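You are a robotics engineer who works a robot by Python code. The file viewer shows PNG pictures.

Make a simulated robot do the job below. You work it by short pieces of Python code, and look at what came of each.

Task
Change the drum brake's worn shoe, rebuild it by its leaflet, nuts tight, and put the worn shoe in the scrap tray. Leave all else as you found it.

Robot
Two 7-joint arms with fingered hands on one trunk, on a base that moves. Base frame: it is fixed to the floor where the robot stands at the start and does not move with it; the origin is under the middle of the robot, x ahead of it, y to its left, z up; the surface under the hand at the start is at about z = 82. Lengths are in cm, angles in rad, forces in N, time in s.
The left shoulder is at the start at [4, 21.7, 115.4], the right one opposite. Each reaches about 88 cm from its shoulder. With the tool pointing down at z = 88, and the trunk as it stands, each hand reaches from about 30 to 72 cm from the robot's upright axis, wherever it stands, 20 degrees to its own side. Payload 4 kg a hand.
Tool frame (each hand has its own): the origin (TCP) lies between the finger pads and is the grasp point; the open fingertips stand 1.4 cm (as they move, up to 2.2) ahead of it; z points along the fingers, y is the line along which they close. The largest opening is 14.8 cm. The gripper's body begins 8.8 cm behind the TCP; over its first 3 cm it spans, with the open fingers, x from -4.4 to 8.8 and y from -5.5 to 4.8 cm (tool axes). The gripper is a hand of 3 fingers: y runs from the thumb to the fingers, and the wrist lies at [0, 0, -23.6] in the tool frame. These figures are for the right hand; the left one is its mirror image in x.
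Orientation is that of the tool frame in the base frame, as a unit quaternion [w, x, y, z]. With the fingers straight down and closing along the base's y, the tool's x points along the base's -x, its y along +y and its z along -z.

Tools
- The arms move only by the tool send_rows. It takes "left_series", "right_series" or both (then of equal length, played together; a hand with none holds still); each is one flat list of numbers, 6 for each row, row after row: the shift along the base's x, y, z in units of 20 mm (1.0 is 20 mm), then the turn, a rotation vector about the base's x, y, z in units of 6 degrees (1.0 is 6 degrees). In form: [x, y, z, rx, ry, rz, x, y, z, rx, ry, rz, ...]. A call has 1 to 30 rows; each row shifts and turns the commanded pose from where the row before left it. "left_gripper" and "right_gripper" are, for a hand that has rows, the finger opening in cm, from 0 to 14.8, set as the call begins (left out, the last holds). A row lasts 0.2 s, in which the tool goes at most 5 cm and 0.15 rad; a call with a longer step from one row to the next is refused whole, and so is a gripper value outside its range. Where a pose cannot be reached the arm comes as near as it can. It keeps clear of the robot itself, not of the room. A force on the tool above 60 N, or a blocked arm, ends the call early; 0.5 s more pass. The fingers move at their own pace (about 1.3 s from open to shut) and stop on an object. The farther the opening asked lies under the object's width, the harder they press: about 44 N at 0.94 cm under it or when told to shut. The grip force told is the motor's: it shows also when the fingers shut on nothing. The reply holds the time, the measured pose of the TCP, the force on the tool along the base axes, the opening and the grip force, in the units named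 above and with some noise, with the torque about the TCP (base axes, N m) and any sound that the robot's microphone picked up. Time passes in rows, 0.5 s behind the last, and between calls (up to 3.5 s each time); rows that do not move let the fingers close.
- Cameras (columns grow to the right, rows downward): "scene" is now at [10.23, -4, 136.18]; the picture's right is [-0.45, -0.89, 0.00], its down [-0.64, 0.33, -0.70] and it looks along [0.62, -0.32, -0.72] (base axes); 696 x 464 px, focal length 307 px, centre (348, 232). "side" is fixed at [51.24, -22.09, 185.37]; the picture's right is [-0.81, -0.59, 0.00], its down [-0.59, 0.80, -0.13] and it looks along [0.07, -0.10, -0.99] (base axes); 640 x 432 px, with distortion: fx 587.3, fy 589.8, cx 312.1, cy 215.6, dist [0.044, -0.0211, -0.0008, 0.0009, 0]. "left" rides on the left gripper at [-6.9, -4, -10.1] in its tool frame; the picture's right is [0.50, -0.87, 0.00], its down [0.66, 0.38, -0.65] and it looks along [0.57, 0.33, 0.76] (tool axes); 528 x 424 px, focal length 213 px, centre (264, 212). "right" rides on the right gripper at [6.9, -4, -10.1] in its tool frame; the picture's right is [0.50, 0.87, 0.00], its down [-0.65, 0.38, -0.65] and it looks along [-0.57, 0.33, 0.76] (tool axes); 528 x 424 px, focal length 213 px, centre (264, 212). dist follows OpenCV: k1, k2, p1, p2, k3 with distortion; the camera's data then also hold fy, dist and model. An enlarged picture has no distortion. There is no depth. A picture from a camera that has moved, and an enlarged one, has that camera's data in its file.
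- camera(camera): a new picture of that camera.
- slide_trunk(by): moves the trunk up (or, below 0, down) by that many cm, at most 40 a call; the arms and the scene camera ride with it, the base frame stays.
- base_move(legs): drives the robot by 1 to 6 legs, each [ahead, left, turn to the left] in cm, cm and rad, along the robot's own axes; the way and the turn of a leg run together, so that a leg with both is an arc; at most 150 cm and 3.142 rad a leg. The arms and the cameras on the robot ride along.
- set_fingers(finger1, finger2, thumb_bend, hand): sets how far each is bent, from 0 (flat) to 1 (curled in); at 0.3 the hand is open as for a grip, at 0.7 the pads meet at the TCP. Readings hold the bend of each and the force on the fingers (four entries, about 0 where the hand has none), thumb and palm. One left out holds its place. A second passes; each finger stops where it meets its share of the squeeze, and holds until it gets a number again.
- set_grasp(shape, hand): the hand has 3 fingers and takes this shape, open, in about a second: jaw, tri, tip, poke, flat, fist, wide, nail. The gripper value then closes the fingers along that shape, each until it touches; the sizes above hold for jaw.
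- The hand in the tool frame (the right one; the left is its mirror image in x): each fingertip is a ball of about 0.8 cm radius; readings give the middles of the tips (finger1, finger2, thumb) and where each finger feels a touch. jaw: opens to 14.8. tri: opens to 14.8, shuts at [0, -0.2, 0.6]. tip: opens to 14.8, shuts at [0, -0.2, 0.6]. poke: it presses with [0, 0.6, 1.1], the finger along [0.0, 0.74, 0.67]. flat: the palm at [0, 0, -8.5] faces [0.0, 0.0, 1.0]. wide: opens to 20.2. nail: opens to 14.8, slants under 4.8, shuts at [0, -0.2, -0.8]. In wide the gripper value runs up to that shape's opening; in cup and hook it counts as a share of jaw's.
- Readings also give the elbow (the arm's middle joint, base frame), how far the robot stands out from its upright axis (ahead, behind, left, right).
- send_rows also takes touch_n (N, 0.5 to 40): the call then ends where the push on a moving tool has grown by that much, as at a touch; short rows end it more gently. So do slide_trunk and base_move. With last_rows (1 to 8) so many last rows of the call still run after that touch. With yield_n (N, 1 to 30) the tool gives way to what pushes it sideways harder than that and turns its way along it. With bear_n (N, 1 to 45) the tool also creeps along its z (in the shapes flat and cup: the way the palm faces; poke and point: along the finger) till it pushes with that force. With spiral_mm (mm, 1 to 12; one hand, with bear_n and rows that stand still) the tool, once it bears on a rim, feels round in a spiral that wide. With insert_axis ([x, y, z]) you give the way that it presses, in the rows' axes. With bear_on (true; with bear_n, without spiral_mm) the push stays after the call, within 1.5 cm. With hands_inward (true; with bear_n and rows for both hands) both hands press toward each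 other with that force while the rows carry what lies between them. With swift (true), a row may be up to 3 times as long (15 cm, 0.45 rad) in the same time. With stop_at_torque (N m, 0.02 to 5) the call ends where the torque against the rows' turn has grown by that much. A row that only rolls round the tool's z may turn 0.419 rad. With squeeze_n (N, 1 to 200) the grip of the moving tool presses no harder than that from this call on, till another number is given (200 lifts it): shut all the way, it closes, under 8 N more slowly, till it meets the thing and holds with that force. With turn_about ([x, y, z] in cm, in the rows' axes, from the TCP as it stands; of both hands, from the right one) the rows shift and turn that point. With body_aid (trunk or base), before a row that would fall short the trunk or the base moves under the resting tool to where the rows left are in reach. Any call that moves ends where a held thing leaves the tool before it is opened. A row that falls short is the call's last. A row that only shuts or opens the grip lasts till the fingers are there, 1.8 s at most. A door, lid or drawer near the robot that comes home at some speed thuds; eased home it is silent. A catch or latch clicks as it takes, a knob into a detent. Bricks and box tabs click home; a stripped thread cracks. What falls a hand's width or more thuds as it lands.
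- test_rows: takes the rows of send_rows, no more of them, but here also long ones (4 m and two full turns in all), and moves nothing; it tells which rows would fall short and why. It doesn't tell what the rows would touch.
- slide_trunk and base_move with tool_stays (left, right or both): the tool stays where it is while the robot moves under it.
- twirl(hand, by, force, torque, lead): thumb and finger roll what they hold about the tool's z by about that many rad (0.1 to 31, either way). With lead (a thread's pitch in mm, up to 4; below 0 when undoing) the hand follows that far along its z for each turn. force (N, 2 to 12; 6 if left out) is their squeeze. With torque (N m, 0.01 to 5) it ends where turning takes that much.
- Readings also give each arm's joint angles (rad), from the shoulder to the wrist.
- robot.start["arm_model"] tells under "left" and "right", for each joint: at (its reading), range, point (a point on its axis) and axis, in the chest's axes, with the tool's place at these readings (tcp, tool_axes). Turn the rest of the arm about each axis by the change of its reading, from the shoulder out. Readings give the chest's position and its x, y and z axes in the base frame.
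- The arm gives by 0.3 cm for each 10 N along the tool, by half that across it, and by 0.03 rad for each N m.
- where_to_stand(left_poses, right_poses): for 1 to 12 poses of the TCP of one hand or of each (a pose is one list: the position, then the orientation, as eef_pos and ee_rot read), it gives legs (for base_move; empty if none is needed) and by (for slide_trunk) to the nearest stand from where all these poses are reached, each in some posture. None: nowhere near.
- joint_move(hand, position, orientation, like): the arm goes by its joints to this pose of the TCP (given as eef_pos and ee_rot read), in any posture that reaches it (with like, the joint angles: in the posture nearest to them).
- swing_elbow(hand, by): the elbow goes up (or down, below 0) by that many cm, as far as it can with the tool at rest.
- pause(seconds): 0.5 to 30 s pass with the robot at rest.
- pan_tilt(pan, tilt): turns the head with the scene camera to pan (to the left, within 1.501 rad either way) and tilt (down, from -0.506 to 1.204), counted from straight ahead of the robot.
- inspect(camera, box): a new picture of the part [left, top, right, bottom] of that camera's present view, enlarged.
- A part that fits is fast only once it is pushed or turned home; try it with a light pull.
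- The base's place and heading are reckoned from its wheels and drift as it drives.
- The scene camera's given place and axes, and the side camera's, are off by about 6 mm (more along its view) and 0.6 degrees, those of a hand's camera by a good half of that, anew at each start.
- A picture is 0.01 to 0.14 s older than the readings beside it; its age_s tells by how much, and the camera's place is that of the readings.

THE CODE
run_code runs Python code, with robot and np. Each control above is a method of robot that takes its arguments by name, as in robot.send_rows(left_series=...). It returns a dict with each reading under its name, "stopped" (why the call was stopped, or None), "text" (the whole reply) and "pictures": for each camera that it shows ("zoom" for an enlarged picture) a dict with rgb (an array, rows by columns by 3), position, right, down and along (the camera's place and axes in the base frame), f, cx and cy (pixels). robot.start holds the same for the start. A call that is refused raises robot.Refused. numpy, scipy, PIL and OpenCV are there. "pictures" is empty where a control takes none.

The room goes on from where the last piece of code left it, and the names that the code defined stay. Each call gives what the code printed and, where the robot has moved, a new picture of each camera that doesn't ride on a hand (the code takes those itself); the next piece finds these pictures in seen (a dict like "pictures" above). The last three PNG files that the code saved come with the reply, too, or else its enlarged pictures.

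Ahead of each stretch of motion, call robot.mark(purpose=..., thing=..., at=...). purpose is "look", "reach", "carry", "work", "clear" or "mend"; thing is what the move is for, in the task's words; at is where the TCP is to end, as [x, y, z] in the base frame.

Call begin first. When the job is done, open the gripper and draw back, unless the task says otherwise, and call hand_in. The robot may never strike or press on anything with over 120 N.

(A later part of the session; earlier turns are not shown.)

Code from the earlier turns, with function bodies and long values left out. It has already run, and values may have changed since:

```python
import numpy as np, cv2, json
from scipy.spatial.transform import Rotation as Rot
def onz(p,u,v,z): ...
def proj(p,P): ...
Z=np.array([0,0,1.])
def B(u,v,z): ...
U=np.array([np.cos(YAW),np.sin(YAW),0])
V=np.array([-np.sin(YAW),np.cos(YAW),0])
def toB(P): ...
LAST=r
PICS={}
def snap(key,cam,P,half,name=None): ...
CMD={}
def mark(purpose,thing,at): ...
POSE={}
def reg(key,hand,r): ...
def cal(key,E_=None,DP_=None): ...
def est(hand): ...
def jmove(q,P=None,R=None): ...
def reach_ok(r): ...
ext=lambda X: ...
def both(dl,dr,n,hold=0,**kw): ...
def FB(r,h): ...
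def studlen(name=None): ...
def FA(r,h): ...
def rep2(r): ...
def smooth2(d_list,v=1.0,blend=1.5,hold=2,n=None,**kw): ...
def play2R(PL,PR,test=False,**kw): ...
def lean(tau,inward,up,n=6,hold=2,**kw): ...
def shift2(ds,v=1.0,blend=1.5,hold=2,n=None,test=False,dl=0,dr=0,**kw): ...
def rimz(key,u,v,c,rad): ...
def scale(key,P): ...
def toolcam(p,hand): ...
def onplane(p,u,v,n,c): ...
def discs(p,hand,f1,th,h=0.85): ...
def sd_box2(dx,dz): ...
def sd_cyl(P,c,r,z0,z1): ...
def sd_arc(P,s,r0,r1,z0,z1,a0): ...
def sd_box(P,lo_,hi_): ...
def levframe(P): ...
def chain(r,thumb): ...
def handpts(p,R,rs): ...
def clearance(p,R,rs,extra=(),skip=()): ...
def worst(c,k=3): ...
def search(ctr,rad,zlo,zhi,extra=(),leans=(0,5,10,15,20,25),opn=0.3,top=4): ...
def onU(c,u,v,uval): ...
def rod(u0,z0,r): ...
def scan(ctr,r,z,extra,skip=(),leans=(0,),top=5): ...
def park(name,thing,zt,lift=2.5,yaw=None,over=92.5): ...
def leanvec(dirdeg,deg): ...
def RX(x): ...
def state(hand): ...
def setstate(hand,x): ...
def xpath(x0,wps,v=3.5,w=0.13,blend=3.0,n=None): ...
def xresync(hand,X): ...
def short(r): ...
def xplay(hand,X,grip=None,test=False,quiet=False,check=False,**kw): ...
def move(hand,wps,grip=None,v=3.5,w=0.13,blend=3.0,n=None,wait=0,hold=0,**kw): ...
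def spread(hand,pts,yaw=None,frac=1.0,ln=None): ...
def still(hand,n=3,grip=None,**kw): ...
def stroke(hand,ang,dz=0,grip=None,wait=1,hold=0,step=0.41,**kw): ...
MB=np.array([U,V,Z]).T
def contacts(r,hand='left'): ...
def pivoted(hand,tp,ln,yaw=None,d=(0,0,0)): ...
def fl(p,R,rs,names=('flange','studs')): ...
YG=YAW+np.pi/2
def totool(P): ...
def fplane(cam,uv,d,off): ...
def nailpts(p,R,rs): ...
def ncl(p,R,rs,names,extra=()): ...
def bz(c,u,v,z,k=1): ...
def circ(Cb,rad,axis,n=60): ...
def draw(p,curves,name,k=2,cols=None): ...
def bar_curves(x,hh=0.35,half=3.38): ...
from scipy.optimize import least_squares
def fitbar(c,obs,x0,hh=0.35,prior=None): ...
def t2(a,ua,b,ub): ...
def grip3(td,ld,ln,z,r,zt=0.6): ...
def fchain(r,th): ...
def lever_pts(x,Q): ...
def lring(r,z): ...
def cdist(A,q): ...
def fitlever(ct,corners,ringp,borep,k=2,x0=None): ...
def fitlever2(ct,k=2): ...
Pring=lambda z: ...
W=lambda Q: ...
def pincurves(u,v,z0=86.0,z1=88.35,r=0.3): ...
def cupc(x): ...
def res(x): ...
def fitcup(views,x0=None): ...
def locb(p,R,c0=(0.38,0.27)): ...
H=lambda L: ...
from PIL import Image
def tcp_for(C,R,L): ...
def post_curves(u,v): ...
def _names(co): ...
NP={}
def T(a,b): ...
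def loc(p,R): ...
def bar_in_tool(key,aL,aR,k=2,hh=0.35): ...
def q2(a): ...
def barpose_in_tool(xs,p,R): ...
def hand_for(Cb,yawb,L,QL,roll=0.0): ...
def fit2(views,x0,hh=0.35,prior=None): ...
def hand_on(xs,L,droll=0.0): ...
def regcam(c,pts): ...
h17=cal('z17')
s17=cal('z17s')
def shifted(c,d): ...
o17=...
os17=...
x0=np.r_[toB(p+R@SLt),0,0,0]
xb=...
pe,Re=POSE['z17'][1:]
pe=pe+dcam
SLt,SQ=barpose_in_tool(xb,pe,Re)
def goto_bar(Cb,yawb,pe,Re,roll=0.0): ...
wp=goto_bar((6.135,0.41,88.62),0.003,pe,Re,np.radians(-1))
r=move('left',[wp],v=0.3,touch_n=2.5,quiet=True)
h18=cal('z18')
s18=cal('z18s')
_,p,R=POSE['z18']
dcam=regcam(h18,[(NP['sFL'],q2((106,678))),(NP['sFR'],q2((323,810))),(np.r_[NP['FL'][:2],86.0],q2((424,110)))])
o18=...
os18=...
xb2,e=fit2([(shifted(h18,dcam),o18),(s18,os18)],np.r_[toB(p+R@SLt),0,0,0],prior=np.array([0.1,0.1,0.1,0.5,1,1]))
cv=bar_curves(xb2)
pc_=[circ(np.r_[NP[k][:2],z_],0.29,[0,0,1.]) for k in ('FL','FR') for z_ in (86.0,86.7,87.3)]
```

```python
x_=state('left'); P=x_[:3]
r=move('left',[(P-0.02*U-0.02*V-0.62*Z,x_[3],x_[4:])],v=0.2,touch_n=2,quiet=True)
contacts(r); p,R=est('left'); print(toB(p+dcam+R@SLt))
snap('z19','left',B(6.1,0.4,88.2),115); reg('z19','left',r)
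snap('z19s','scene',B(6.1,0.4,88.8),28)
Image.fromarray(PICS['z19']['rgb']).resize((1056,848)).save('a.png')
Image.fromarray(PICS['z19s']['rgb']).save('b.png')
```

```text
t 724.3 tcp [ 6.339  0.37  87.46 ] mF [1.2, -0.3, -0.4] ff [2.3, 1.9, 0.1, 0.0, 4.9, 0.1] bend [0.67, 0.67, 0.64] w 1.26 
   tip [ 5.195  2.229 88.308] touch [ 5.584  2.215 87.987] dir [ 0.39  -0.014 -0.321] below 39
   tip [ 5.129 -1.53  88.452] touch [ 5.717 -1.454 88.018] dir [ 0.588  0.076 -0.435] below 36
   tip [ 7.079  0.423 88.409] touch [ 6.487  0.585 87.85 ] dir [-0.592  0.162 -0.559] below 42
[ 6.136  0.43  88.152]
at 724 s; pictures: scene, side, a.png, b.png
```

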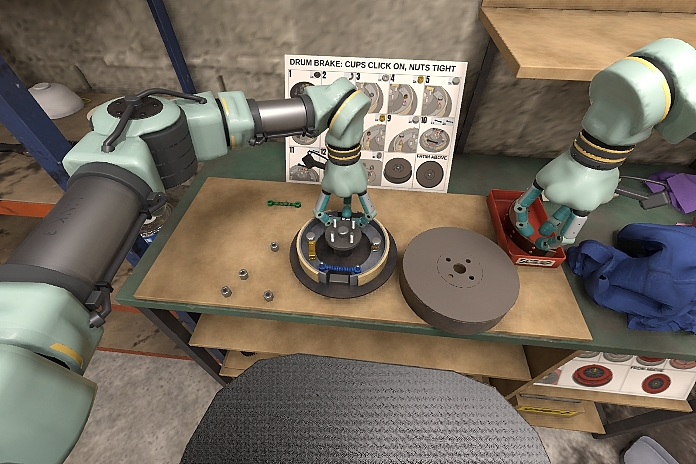

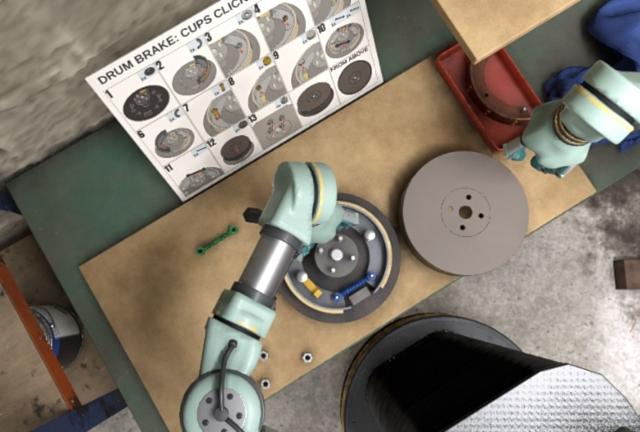

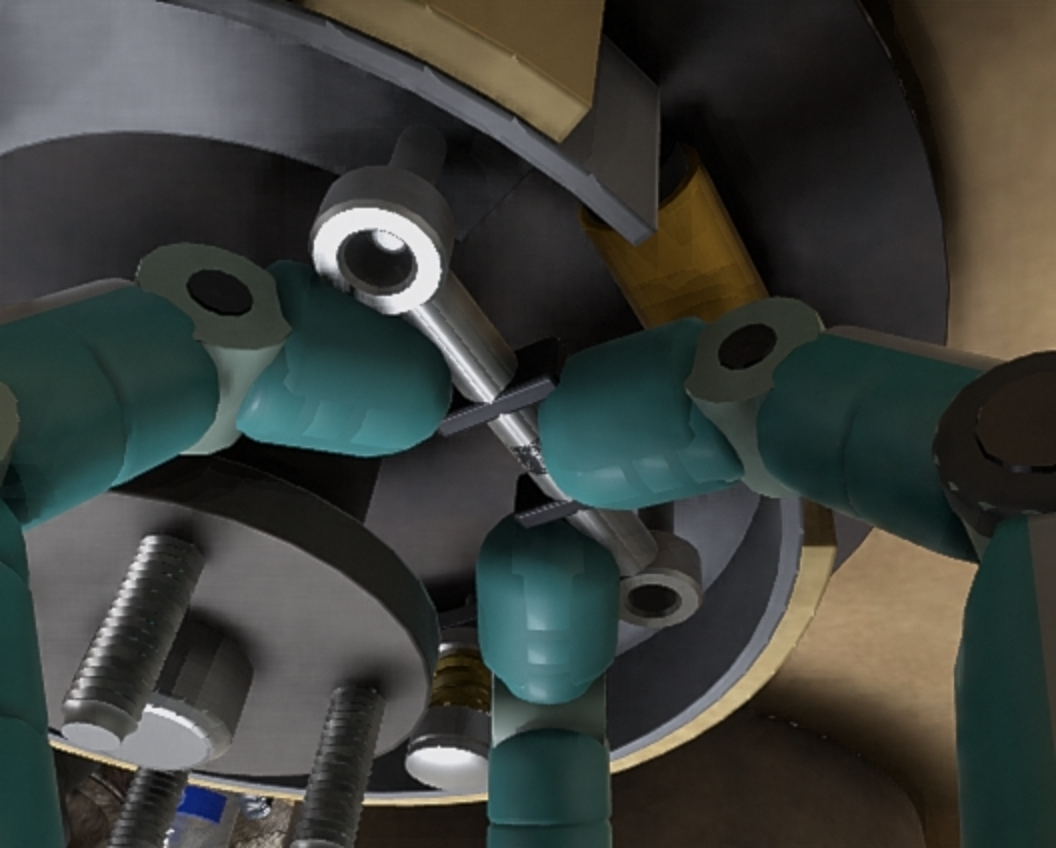

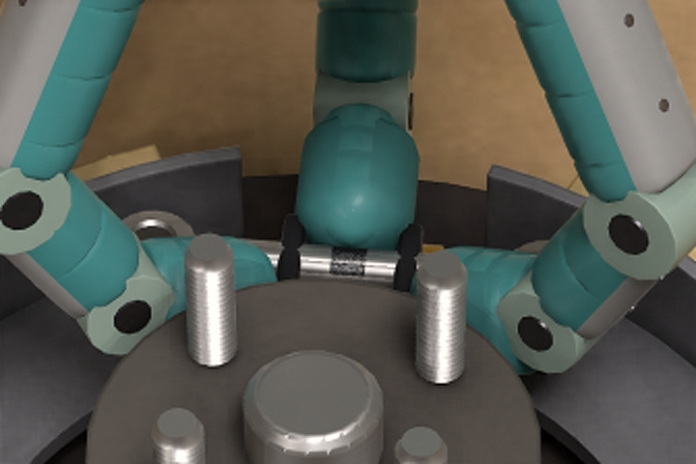

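```python
x_=state('left'); P=x_[:3]
r=move('left',[(P+0.02*U-0.9*Z,x_[3],x_[4:])],v=0.25,touch_n=2,quiet=True)
contacts(r); p,R=est('left'); print(toB(p+dcam+R@SLt))
snap('z20','left',B(6.1,0.4,87.6),115); reg('z20','left',r)
snap('z20s','scene',B(6.1,0.4,88.3),28)
Image.fromarray(PICS['z20']['rgb']).resize((1056,848)).save('a.png')
Image.fromarray(PICS['z20s']['rgb']).save('b.png')
```

```text
t 726.0 tcp [ 6.366  0.305 86.54 ] mF [1.5, -0.8, -0.7] ff [2.4, 2.1, 0.0, 0.1, 4.4, 0.0] bend [0.67, 0.67, 0.64] w 1.27 
   tip [ 5.143  2.201 87.429] touch [ 5.564  2.19  87.125] dir [ 0.421 -0.012 -0.305] below 36
   tip [ 5.16  -1.598 87.532] touch [ 5.807 -1.476 87.199] dir [ 0.647  0.122 -0.333] below 27
   tip [ 7.107  0.358 87.488] touch [ 6.481  0.455 86.805] dir [-0.625  0.098 -0.683] below 47
[ 6.023  0.407 87.256]
at 726 s; pictures: scene, side, a.png, b.png
```

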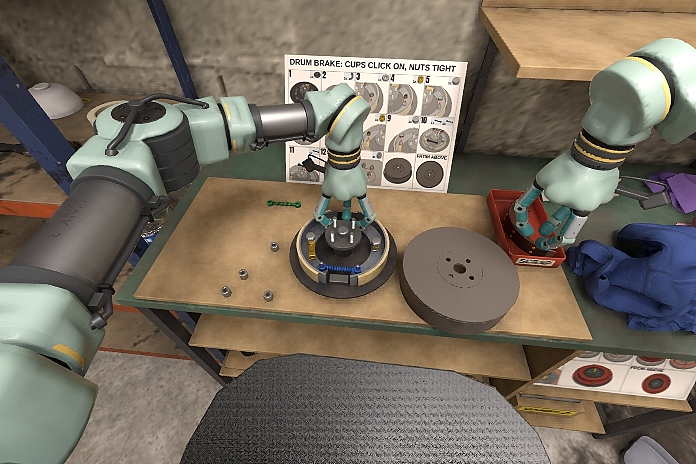

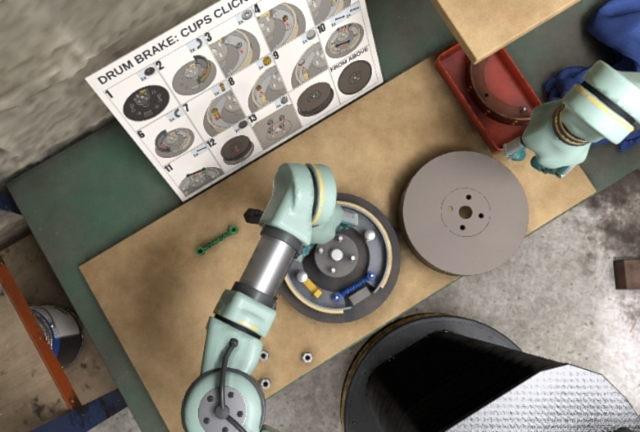

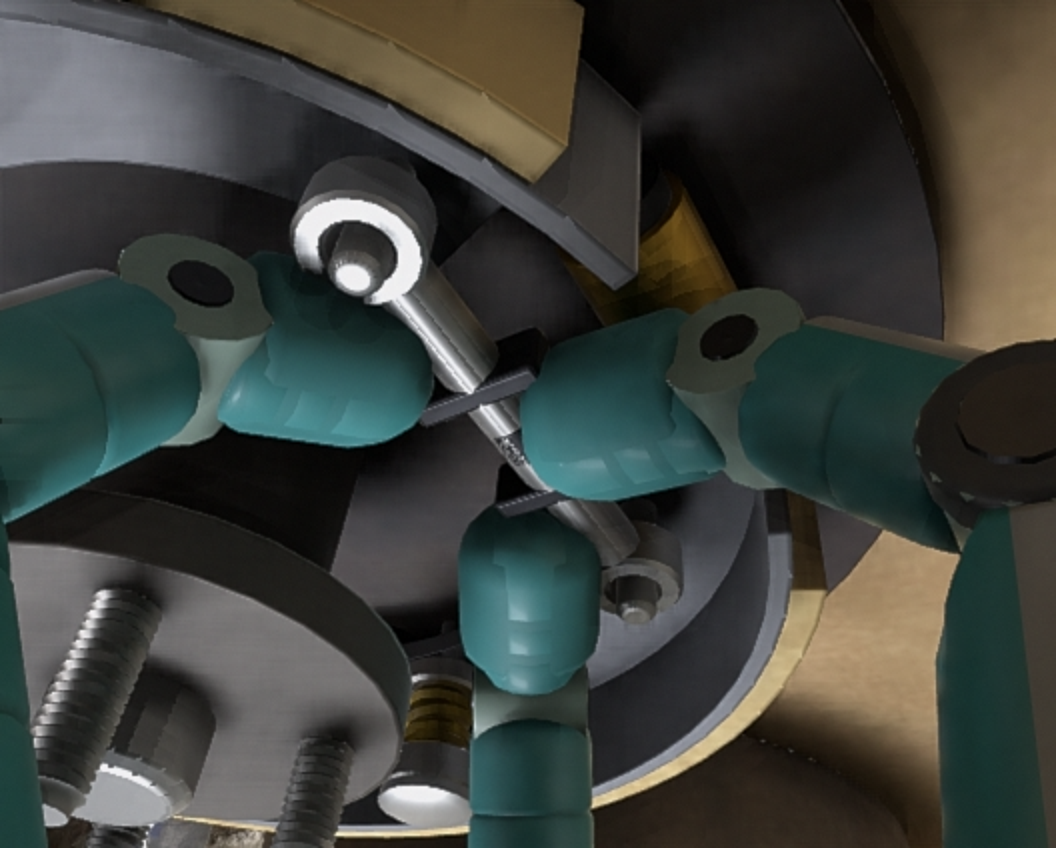

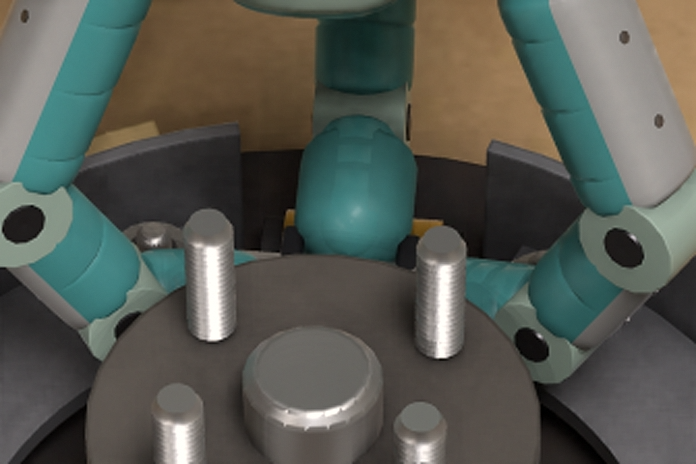

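```python
x_=state('left'); Rc=CMD['left'][1]; Cw=x_[:3]+Rc@SLt
ln_=x_[4:]-leanvec(0,5.0); Rn=RX(np.r_[0,0,0,x_[3],ln_]); P=Cw-Rn@SLt+0.05*Z
mark('clear','strut',P)
r=move('left',[(P,x_[3],ln_)],v=0.3,w=0.05,touch_n=3,quiet=True); contacts(r)
r=still('left',2,grip=3.2,quiet=True); contacts(r); print(r['text'].split('\n')[-1])
snap('z21','left',B(6.1,0.4,87.2),115); reg('z21','left',r)
Image.fromarray(PICS['z21']['rgb']).resize((1056,848)).save('a.png')
```

```text
t 727.2 tcp [ 6.393  0.316 86.58 ] mF [0.4, -1.4, -0.1] ff [2.3, 2.0, 0.0, 0.0, 4.6, 0.0] bend [0.67, 0.67, 0.64] w 1.27 
   tip [ 5.108  2.215 87.372] touch [ 5.603  2.133 87.103] dir [ 0.495 -0.082 -0.269] below 28
   tip [ 5.107 -1.585 87.468] touch [ 5.779 -1.455 87.178] dir [ 0.672  0.13  -0.289] below 23
   tip [ 7.056  0.365 87.584] touch [ 6.447  0.434 86.805] dir [-0.609  0.068 -0.779] below 52
t 728.4 tcp [ 6.356  0.355 86.58 ] mF [0.39, -0.43, -0.06] ff [0.1, 0.0, 0.0, 0.1, 0.0, 0.1] bend [0.66, 0.66, 0.55] w 3.24 
   tip [ 5.215  2.461 87.336] 
   tip [ 5.187 -1.717 87.47 ] 
   tip [ 8.825  0.353 87.321] 
head pan, tilt: [0.12, 0.848]
at 728 s; pictures: scene, side, a.png
```

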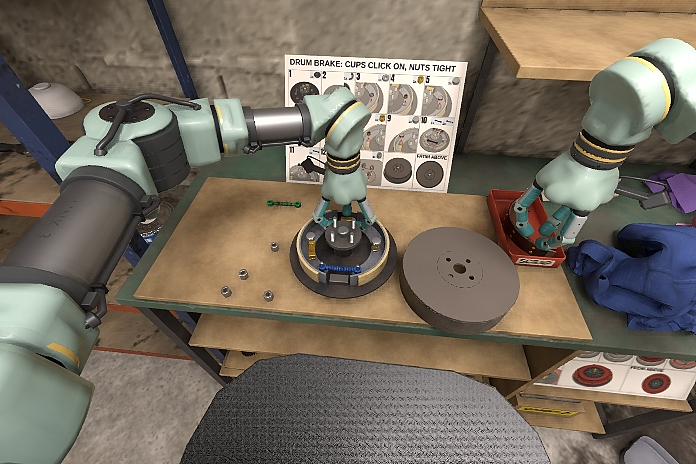

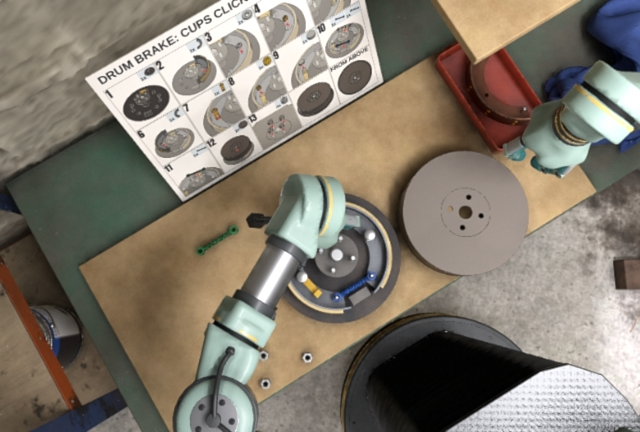

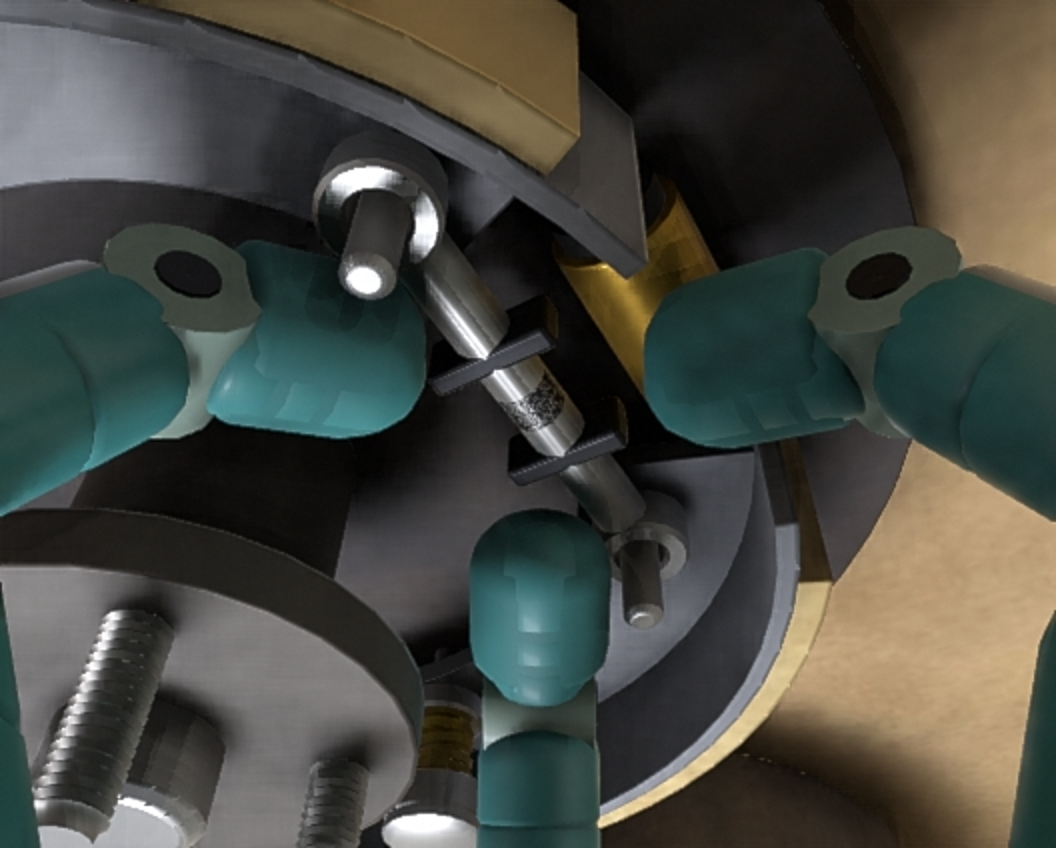

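```python
snap('g1s','scene',B(13.6,16.3,84.2),24); Image.fromarray(PICS['g1s']['rgb']).save('a.png')
sd=cal('z17d'); print(bz(sd,231,271,84.35),bz(sd,433,143,84.35))
for a in ((231,271),(433,143)): print(proj(cal('g1s'),onz(sd,*a,84.35)))
```

```text
[13.45 19.61 84.35] [13.6  12.83 84.35]
[[136.645 239.51 ]]
[[538.229 261.055]]
at 728 s; pictures: a.png
```

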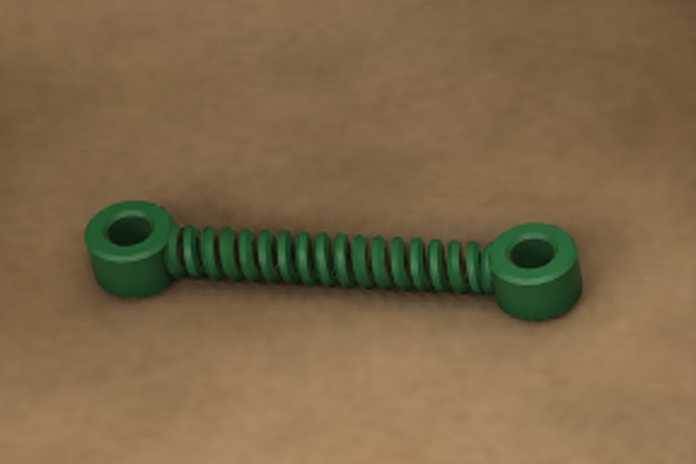

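```python
x_=state('left'); P=x_[:3]
yn=YG+0.022; lgn=leanvec(181,2.5)
Pg=B(13.33,16.37,83.35)
mark('clear','strut',P+3.6*Z)
r=move('left',[(P-0.06*U+1.0*Z,x_[3],x_[4:]),(P+0.1*U+3.4*Z,x_[3],x_[4:])],v=[0.7,1.5],blend=0.5,touch_n=6,quiet=True); contacts(r)
if not r['stopped']:
    mark('reach','green spring',Pg)
    r=move('left',[(B(7.5,2.5,91.0),yn,lgn),(Pg+6.0*Z-1.0*V,yn,lgn),(Pg+1.6*Z,yn,lgn)],grip=2.25,v=[2.0,3.2,1.3],blend=2.5,quiet=True)
    contacts(r); print(toB(est('left')[0]))
    snap('g2','left',B(13.6,16.3,84.2),110); reg('g2','left',r)
    snap('g2s','scene',B(6.1,0.4,87.3),28); snap('g2d','side',B(6.1,0.4,87),45)
    Image.fromarray(PICS['g2']['rgb']).resize((1056,848)).save('a.png')
    Image.fromarray(PICS['g2s']['rgb']).save('b.png'); Image.fromarray(PICS['g2d']['rgb']).save('c.png')
```

```text
t 730.5 tcp [ 6.438  0.259 90.03 ] mF [-0.2, -0.1, 0.7] ff [0.0, 0.0, 0.1, 0.0, 0.1, 0.1] bend [0.66, 0.66, 0.55] w 3.23 
   tip [ 5.297  2.365 90.786] 
   tip [ 5.269 -1.813 90.92 ] 
   tip [ 8.908  0.257 90.771] 
t 733.3 tcp [13.39  16.482 84.93 ] mF [-0.6, 1.3, -0.3] ff [0.1, 0.0, 0.1, 0.1, 0.0, 0.1] bend [0.69, 0.69, 0.57] w 2.2 
   tip [12.254 18.115 85.681] 
   tip [12.499 14.821 85.647] 
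   tip [15.243 16.559 85.778] 
[13.37  16.439 84.941]
at 733 s; pictures: scene, side, a.png, b.png, c.png
```

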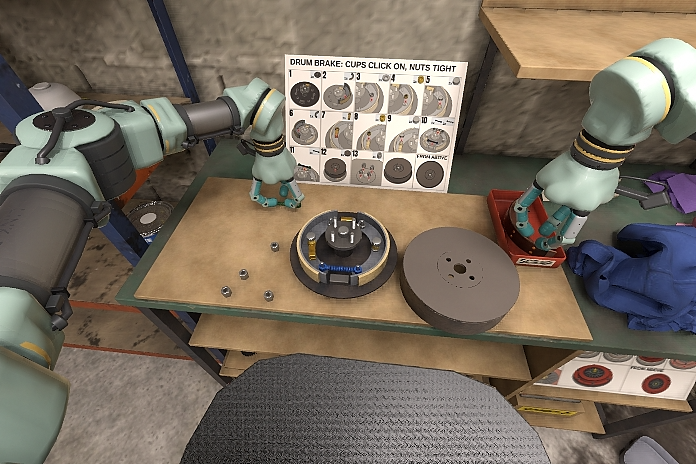

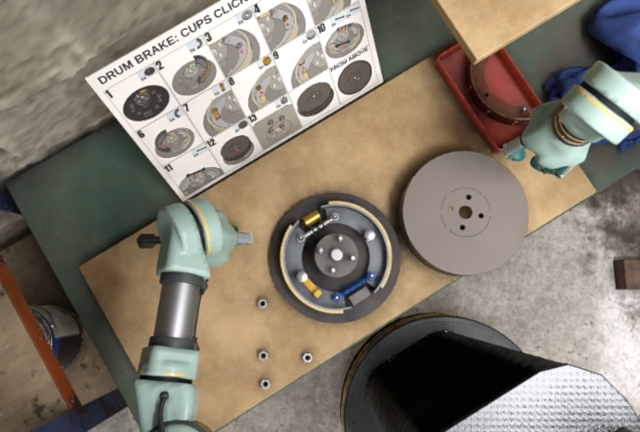

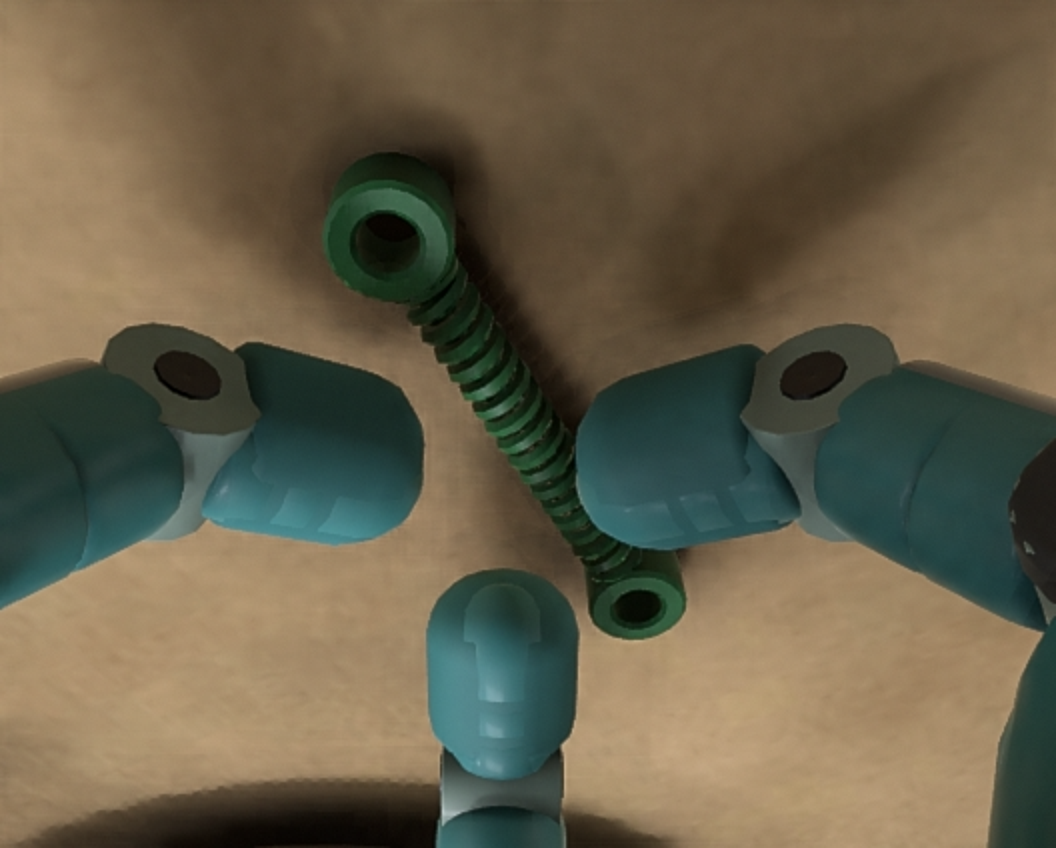

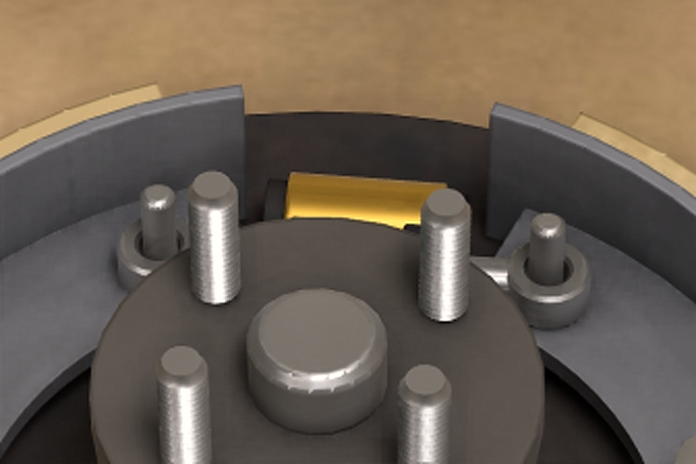

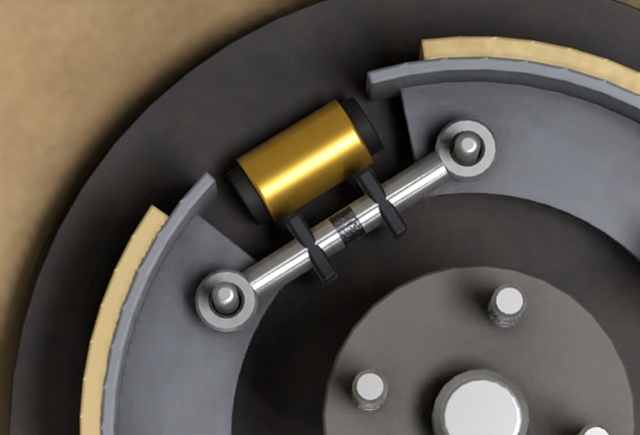

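```python
sc=cal('g2s'); sd=cal('g2d')
for n_,a,b in [('FL',(157,193),(224,294)),('FR',(547,222),(469,144)),('eyeL',(158,252),(226,300)),('eyeR',(548,274),(466,149))]: print(n_,t2(sc,a,sd,b))
L_=bar_in_tool('g2',(388,240),(638,606),hh=0.48); _,p,R=POSE['g2']
d=R@np.array([L_[0],L_[1]+0.42,0]); d[2]=0; print(MB.T@d)
P=state('left')[:3]+d; P[2]=83.33
r=move('left',[(P+0.45*Z,yn,lgn),(P,yn,lgn)],v=[0.8,0.35],touch_n=3,squeeze_n=6,quiet=True)
contacts(r); print(toB(est('left')[0]))
if max(r['left_finger forces'])<2.5 or r['left_eef_pos'][2]<83.6:
    r=still('left',5,grip=0,squeeze_n=6,bear_n=2,quiet=True); contacts(r); print(r['left_fingertips'])
snap('g3','left',B(13.6,16.3,84.0),110); reg('g3','left',r)
Image.fromarray(PICS['g3']['rgb']).resize((1056,848)).save('a.png')
```

```text
FL (array([ 6.1 ,  3.76, 88.07]), [0.0, 0.0])
FR (array([ 6.11, -2.97, 88.05]), [0.02, 0.02])
eyeL (array([ 6.08,  3.78, 86.62]), [0.02, 0.02])
eyeR (array([ 6.17, -3.  , 86.67]), [0.0, 0.0])
eyes [13.67 19.71 84.39] [13.82 12.95 84.39] middle in tool [ 0.13 -0.34  1.04]
[-0.076 -0.129  0.   ]
t 735.0 tcp [13.251 16.318 83.32 ] mF [0.4, 0.5, 0.7] ff [0.1, 0.5, 0.0, 0.0, 0.0, 0.0] bend [0.69, 0.7, 0.57] w 2.19 
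   tip [12.115 17.951 84.071] 
   tip [12.361 14.657 84.037] touch [12.292 15.007 83.315] dir [-0.069  0.35  -0.721] below 64
   tip [15.104 16.394 84.168] 
[13.242 16.333 83.225]
t 737.1 tcp [13.274 16.316 83.28 ] mF [0.57, -0.34, 1.67] ff [6.7, 6.2, 0.1, 0.0, 6.0, 0.0] bend [0.74, 0.74, 0.59] w 0.72 
   tip [12.839 17.01  84.031] touch [13.061 16.608 83.725] dir [ 0.222 -0.402 -0.306] below 34
   tip [12.934 15.632 83.987] touch [13.066 16.138 83.723] dir [ 0.132  0.505 -0.264] below 27
   tip [14.858 16.423 84.077] touch [14.386 16.329 83.913] dir [-0.473 -0.094 -0.164] below 19
[[-0.71, 0.39, -0.76], [0.67, 0.34, -0.72], [-0.06, -1.61, -0.75]]
at 737 s; pictures: scene, side, a.png
```

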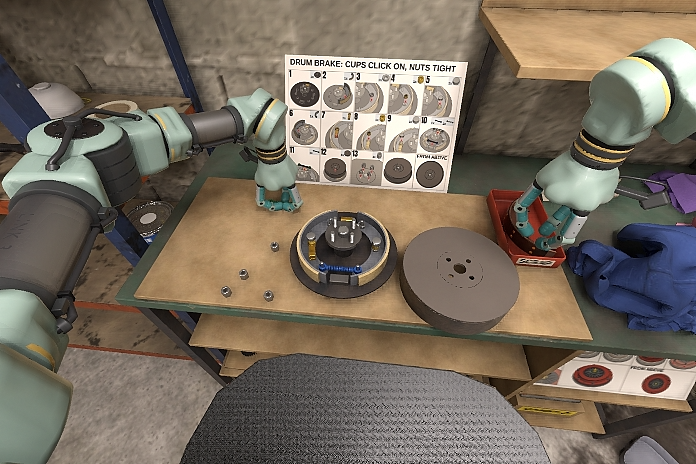

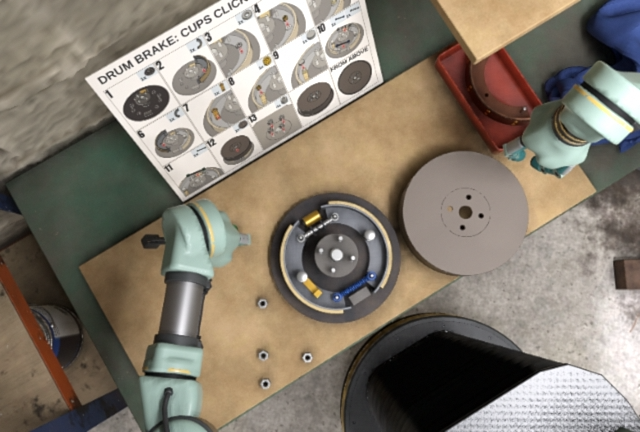

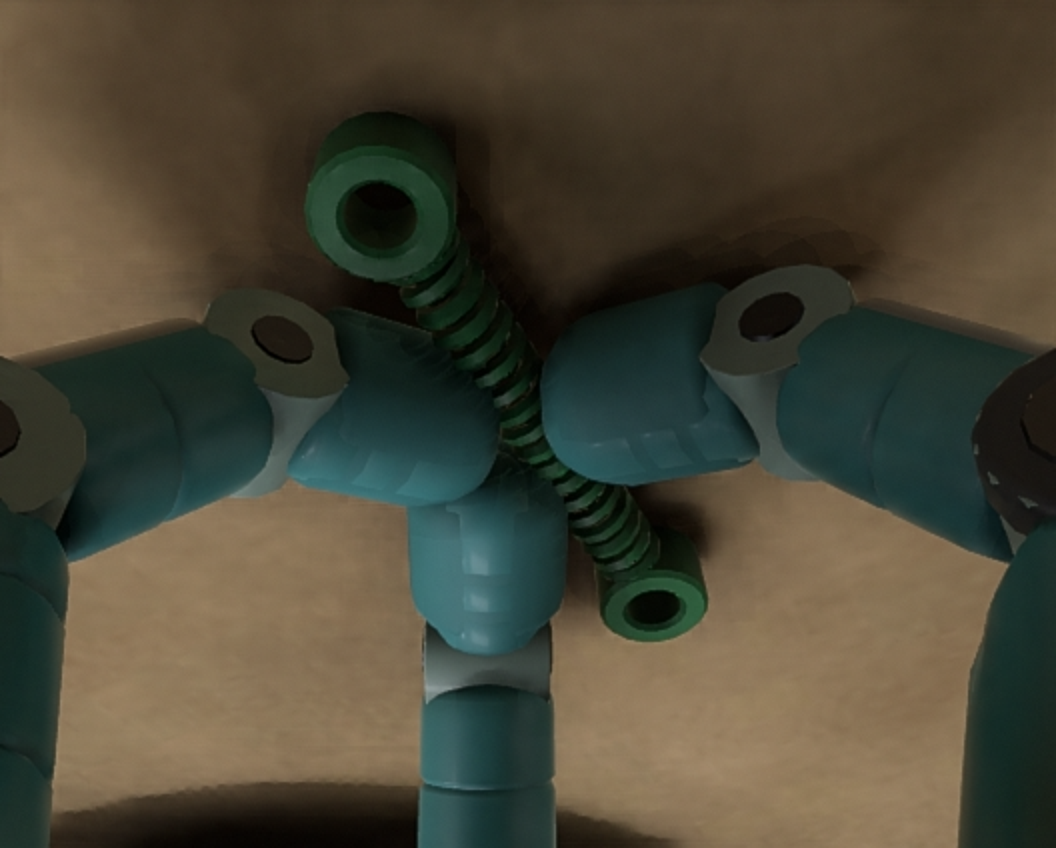

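```python
NP['FL']=np.array([6.105,3.76,88.05]); NP['FR']=np.array([6.115,-2.96,88.05])
L_=bar_in_tool('g3',(377,216),(654,607),hh=0.48); _,p,R=POSE['g3']
og={0:np.array([(306,205),(325,162),(375,146),(425,165),(454,215),(435,268),(385,283),(330,260)])/2-.25,1:np.array([(342,215),(376,183),(413,216),(378,251)])/2-.25,2:np.array([(335,130),(380,112),(430,128),(455,170)])/2-.25,
    3:np.array([(600,607),(650,641),(707,602),(655,571)])/2-.25,4:np.array([(628,607),(654,592),(679,606),(654,623)])/2-.25}
xg,e=fit2([(cal('g3'),og)],np.r_[toB(p+R@L_),0,0.02,0],hh=0.42,prior=np.array([0.1,0.1,0.1,0.5,1,3])); print(np.round(xg[:3],2),np.round(np.degrees(xg[3:]),1),e)
xg[3]=0; xg[5]=0; xg[:3]=toB(p+R@L_)
SLt,SQ=barpose_in_tool(xg,p,R); print(SLt)
rs=[0.81,0.75,1.61]
for ro in (0,4,7):
    out=[]
    for zr in (89.5,89,88.5,88,87.5,87.2):
        Pq,yq,lq,Rq=hand_for((6.11,0.40,zr),0.002,SLt,SQ,np.radians(ro)); o=ncl(Pq-0.1*Z,Rq,rs,['flange','wcyl'])[0]; out.append((min(o[0][1]),min(o[1][1])))
    print(ro,out)
draw(cal('g3'),bar_curves(xg,0.42),'a.png')
```

```text
eyes [13.79 19.75 84.32] [13.95 12.99 84.32] middle in tool [-0.03 -0.63 -0.63]
[13.89 16.38 83.94] [-1.   0.9  0.6] 0.7785797650567584
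[-0.028 -0.627 -0.628]
0 [(-0.03, 2.63), (-0.04, 2.15), (-0.02, 1.67), (0.02, 1.21), (0.09, 0.75), (0.12, 0.47)]
4 [(0.04, 2.56), (0.01, 2.08), (0.01, 1.61), (0.07, 1.14), (0.14, 0.66), (0.2, 0.38)]
7 [(0.09, 2.51), (0.05, 2.03), (0.05, 1.55), (0.13, 1.07), (0.2, 0.59), (0.25, 0.3)]
at 737 s; pictures: a.png
```

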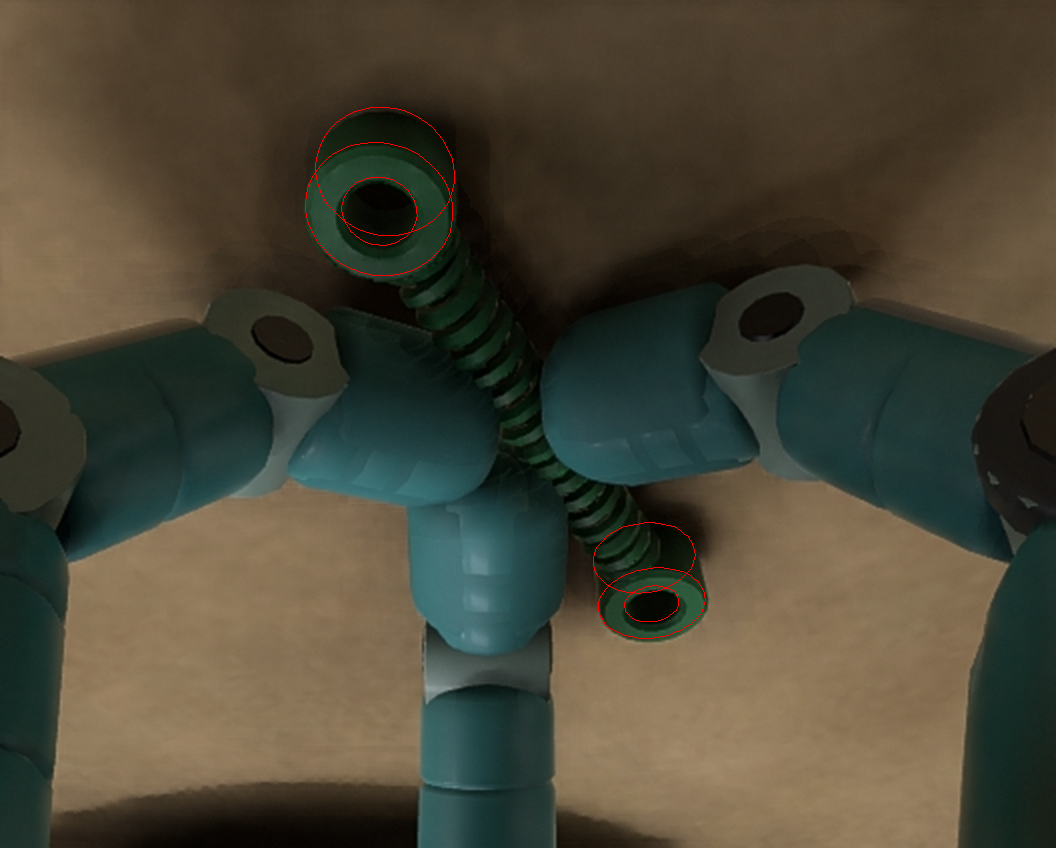

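```python
Pq,yq,lq,Rq=hand_for((6.11+0.2,0.42,89.3),0.002,SLt,SQ,np.radians(3.5))
mark('carry','green spring',Pq)
P=state('left')[:3]
r=move('left',[(P+2.2*Z,yn,lgn),(B(12.0,14.0,90.6),yn,0.5*(lgn+lq)),(B(7.4,3.0,91.4),yq,lq),(Pq+1.5*Z+0.3*U,yq,lq),(Pq,yq,lq)],v=[0.8,2.0,2.6,1.5,0.7],w=0.07,blend=1.5,quiet=True)
contacts(r); p,R=est('left'); print(toB(p),toB(p+R@SLt), r['left_fingertips'])
snap('g4','left',B(6.1,0.4,88.8),115); reg('g4','left',r)
snap('g4s','scene',B(6.1,0.4,88.8),28)
Image.fromarray(PICS['g4']['rgb']).resize((1056,848)).save('a.png')
Image.fromarray(PICS['g4s']['rgb']).resize((1392,928),Image.LANCZOS).save('b.png')
```

```text
t 741.0 tcp [ 5.656  0.404 88.45 ] mF [0.4, 0.0, -0.4] ff [7.1, 0.0, 0.0, 0.0, 4.9, 0.0] bend [0.74, 0.74, 0.59] w 0.71 
   tip [ 5.282  1.101 89.23 ] touch [ 5.431  0.658 88.721] dir [ 0.149 -0.443 -0.509] below 47
   tip [ 5.361 -0.277 89.179] touch [ 5.431  0.658 88.721] dir [ 0.07   0.935 -0.458] below 26
   tip [ 7.207  0.425 89.176] touch [ 6.662  0.353 89.018] dir [-0.546 -0.071 -0.158] below 16
[ 5.714  0.372 88.482] [ 6.366  0.411 89.083] [[-0.71, 0.39, -0.76], [0.67, 0.34, -0.72], [0.01, -1.52, -0.79]]
at 741 s; pictures: scene, side, a.png, b.png
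```

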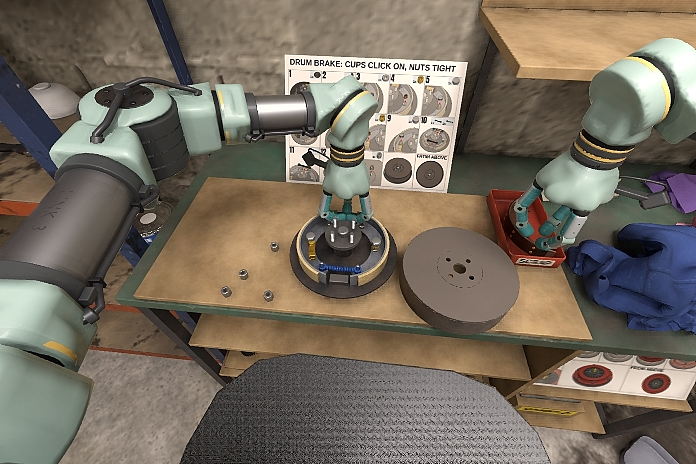

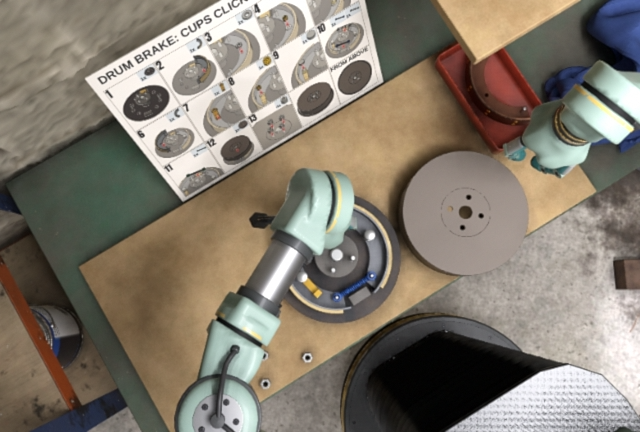

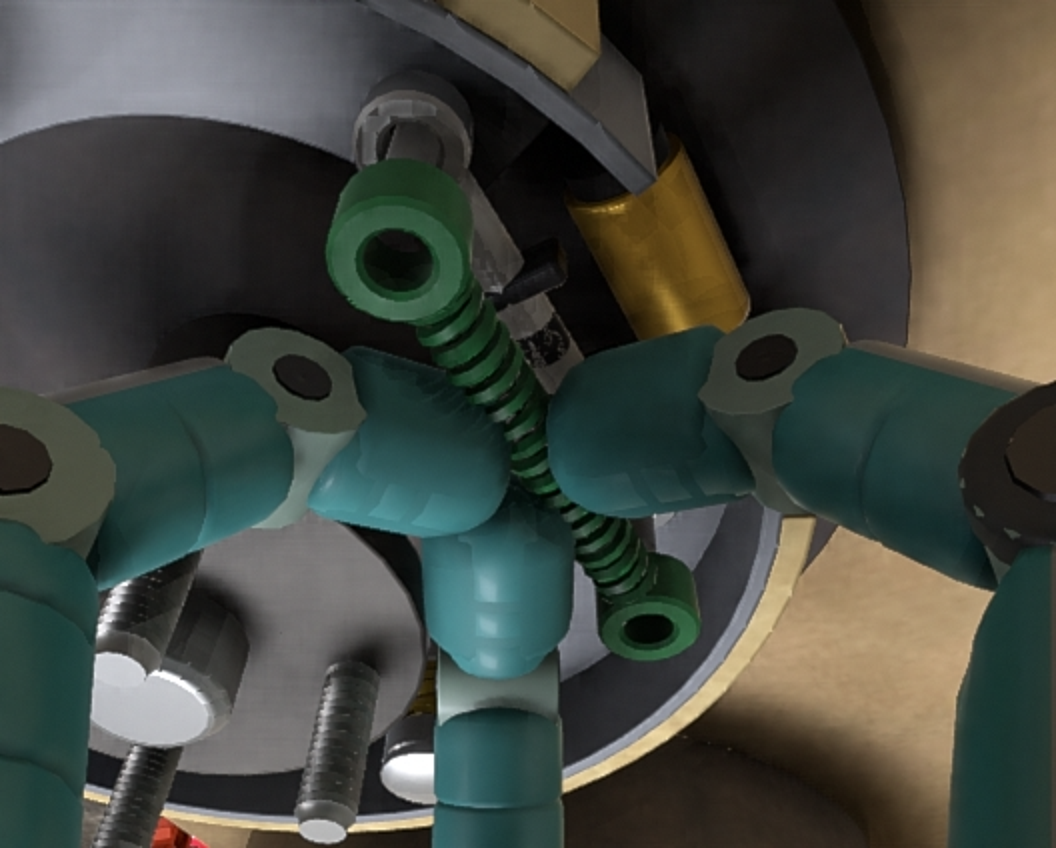

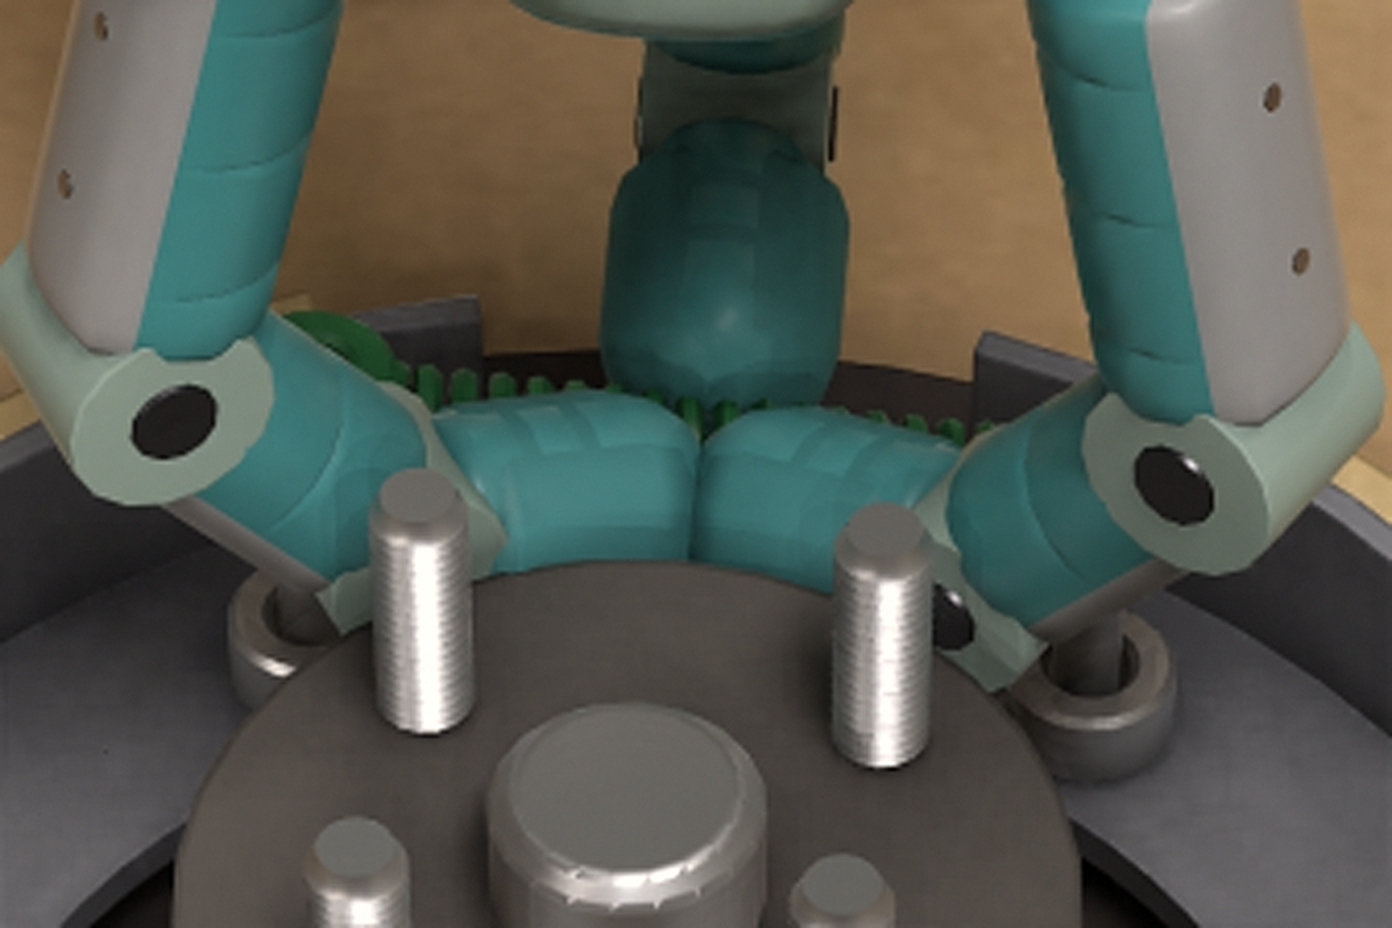

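```python
hg=cal('g4'); sg=cal('g4s'); _,p,R=POSE['g4']
dcam=regcam(hg,[(NP['sFL'],q2((119,668))),(NP['sFR'],q2((322,830))),(np.array([6.09,3.78,86.62]),q2((412,141)))])
og={0:np.array([(328,250),(345,210),(395,194),(443,213),(468,262),(450,308),(403,322),(350,300)])/2-.25,1:np.array([(360,259),(394,229),(432,260),(396,291)])/2-.25,2:np.array([(355,176),(400,158),(450,174),(472,215)])/2-.25,
    3:np.array([(599,627),(646,659),(698,624),(650,596)])/2-.25,4:np.array([(623,628),(648,615),(672,627),(648,642)])/2-.25,5:np.array([(660,554),(693,575)])/2-.25}
osg={0:np.array([(290,313),(320,310),(360,326),(388,352)])/2-.25}
x0=np.r_[toB(p+R@SLt),0.06,0,0]
for views in ([(shifted(hg,dcam),og)],[(shifted(hg,dcam),og),(sg,osg)]):
    xg,e=fit2(views,x0,hh=0.42,prior=np.array([0.1,0.1,0.1,0.5,1,3])); cv=bar_curves(xg,0.42)
    print(np.round(xg[:3],2),np.round(np.degrees(xg[3:]),1),round(e,2),'bottoms',np.round(toB(cv[2][:-1].mean(0)),2),np.round(toB(cv[5][:-1].mean(0)),2))
pc_=[circ(np.r_[NP[k][:2],z_],0.29,[0,0,1.]) for k in ('FL','FR') for z_ in (86.7,87.3,87.9)]
draw(shifted(hg,dcam),bar_curves(xg,0.42)+pc_,'a.png',k=2); draw(sg,bar_curves(xg,0.42)+pc_,'b.png',k=2)
```

```text
cam shift [-0.13 -0.11 -0.06] res [-0.8  0.5  1.1 -0.8 -0.2  0.2]
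[ 6.24  0.32 89.07] [ 0.1 -0.8  1.9] 0.65 bottoms [ 6.29  3.71 88.77] [ 6.19 -3.04 88.54]
[ 6.23  0.32 89.06] [ 0.  -0.7  1.7] 0.84 bottoms [ 6.28  3.71 88.74] [ 6.19 -3.05 88.53]
at 741 s; pictures: a.png, b.png
```

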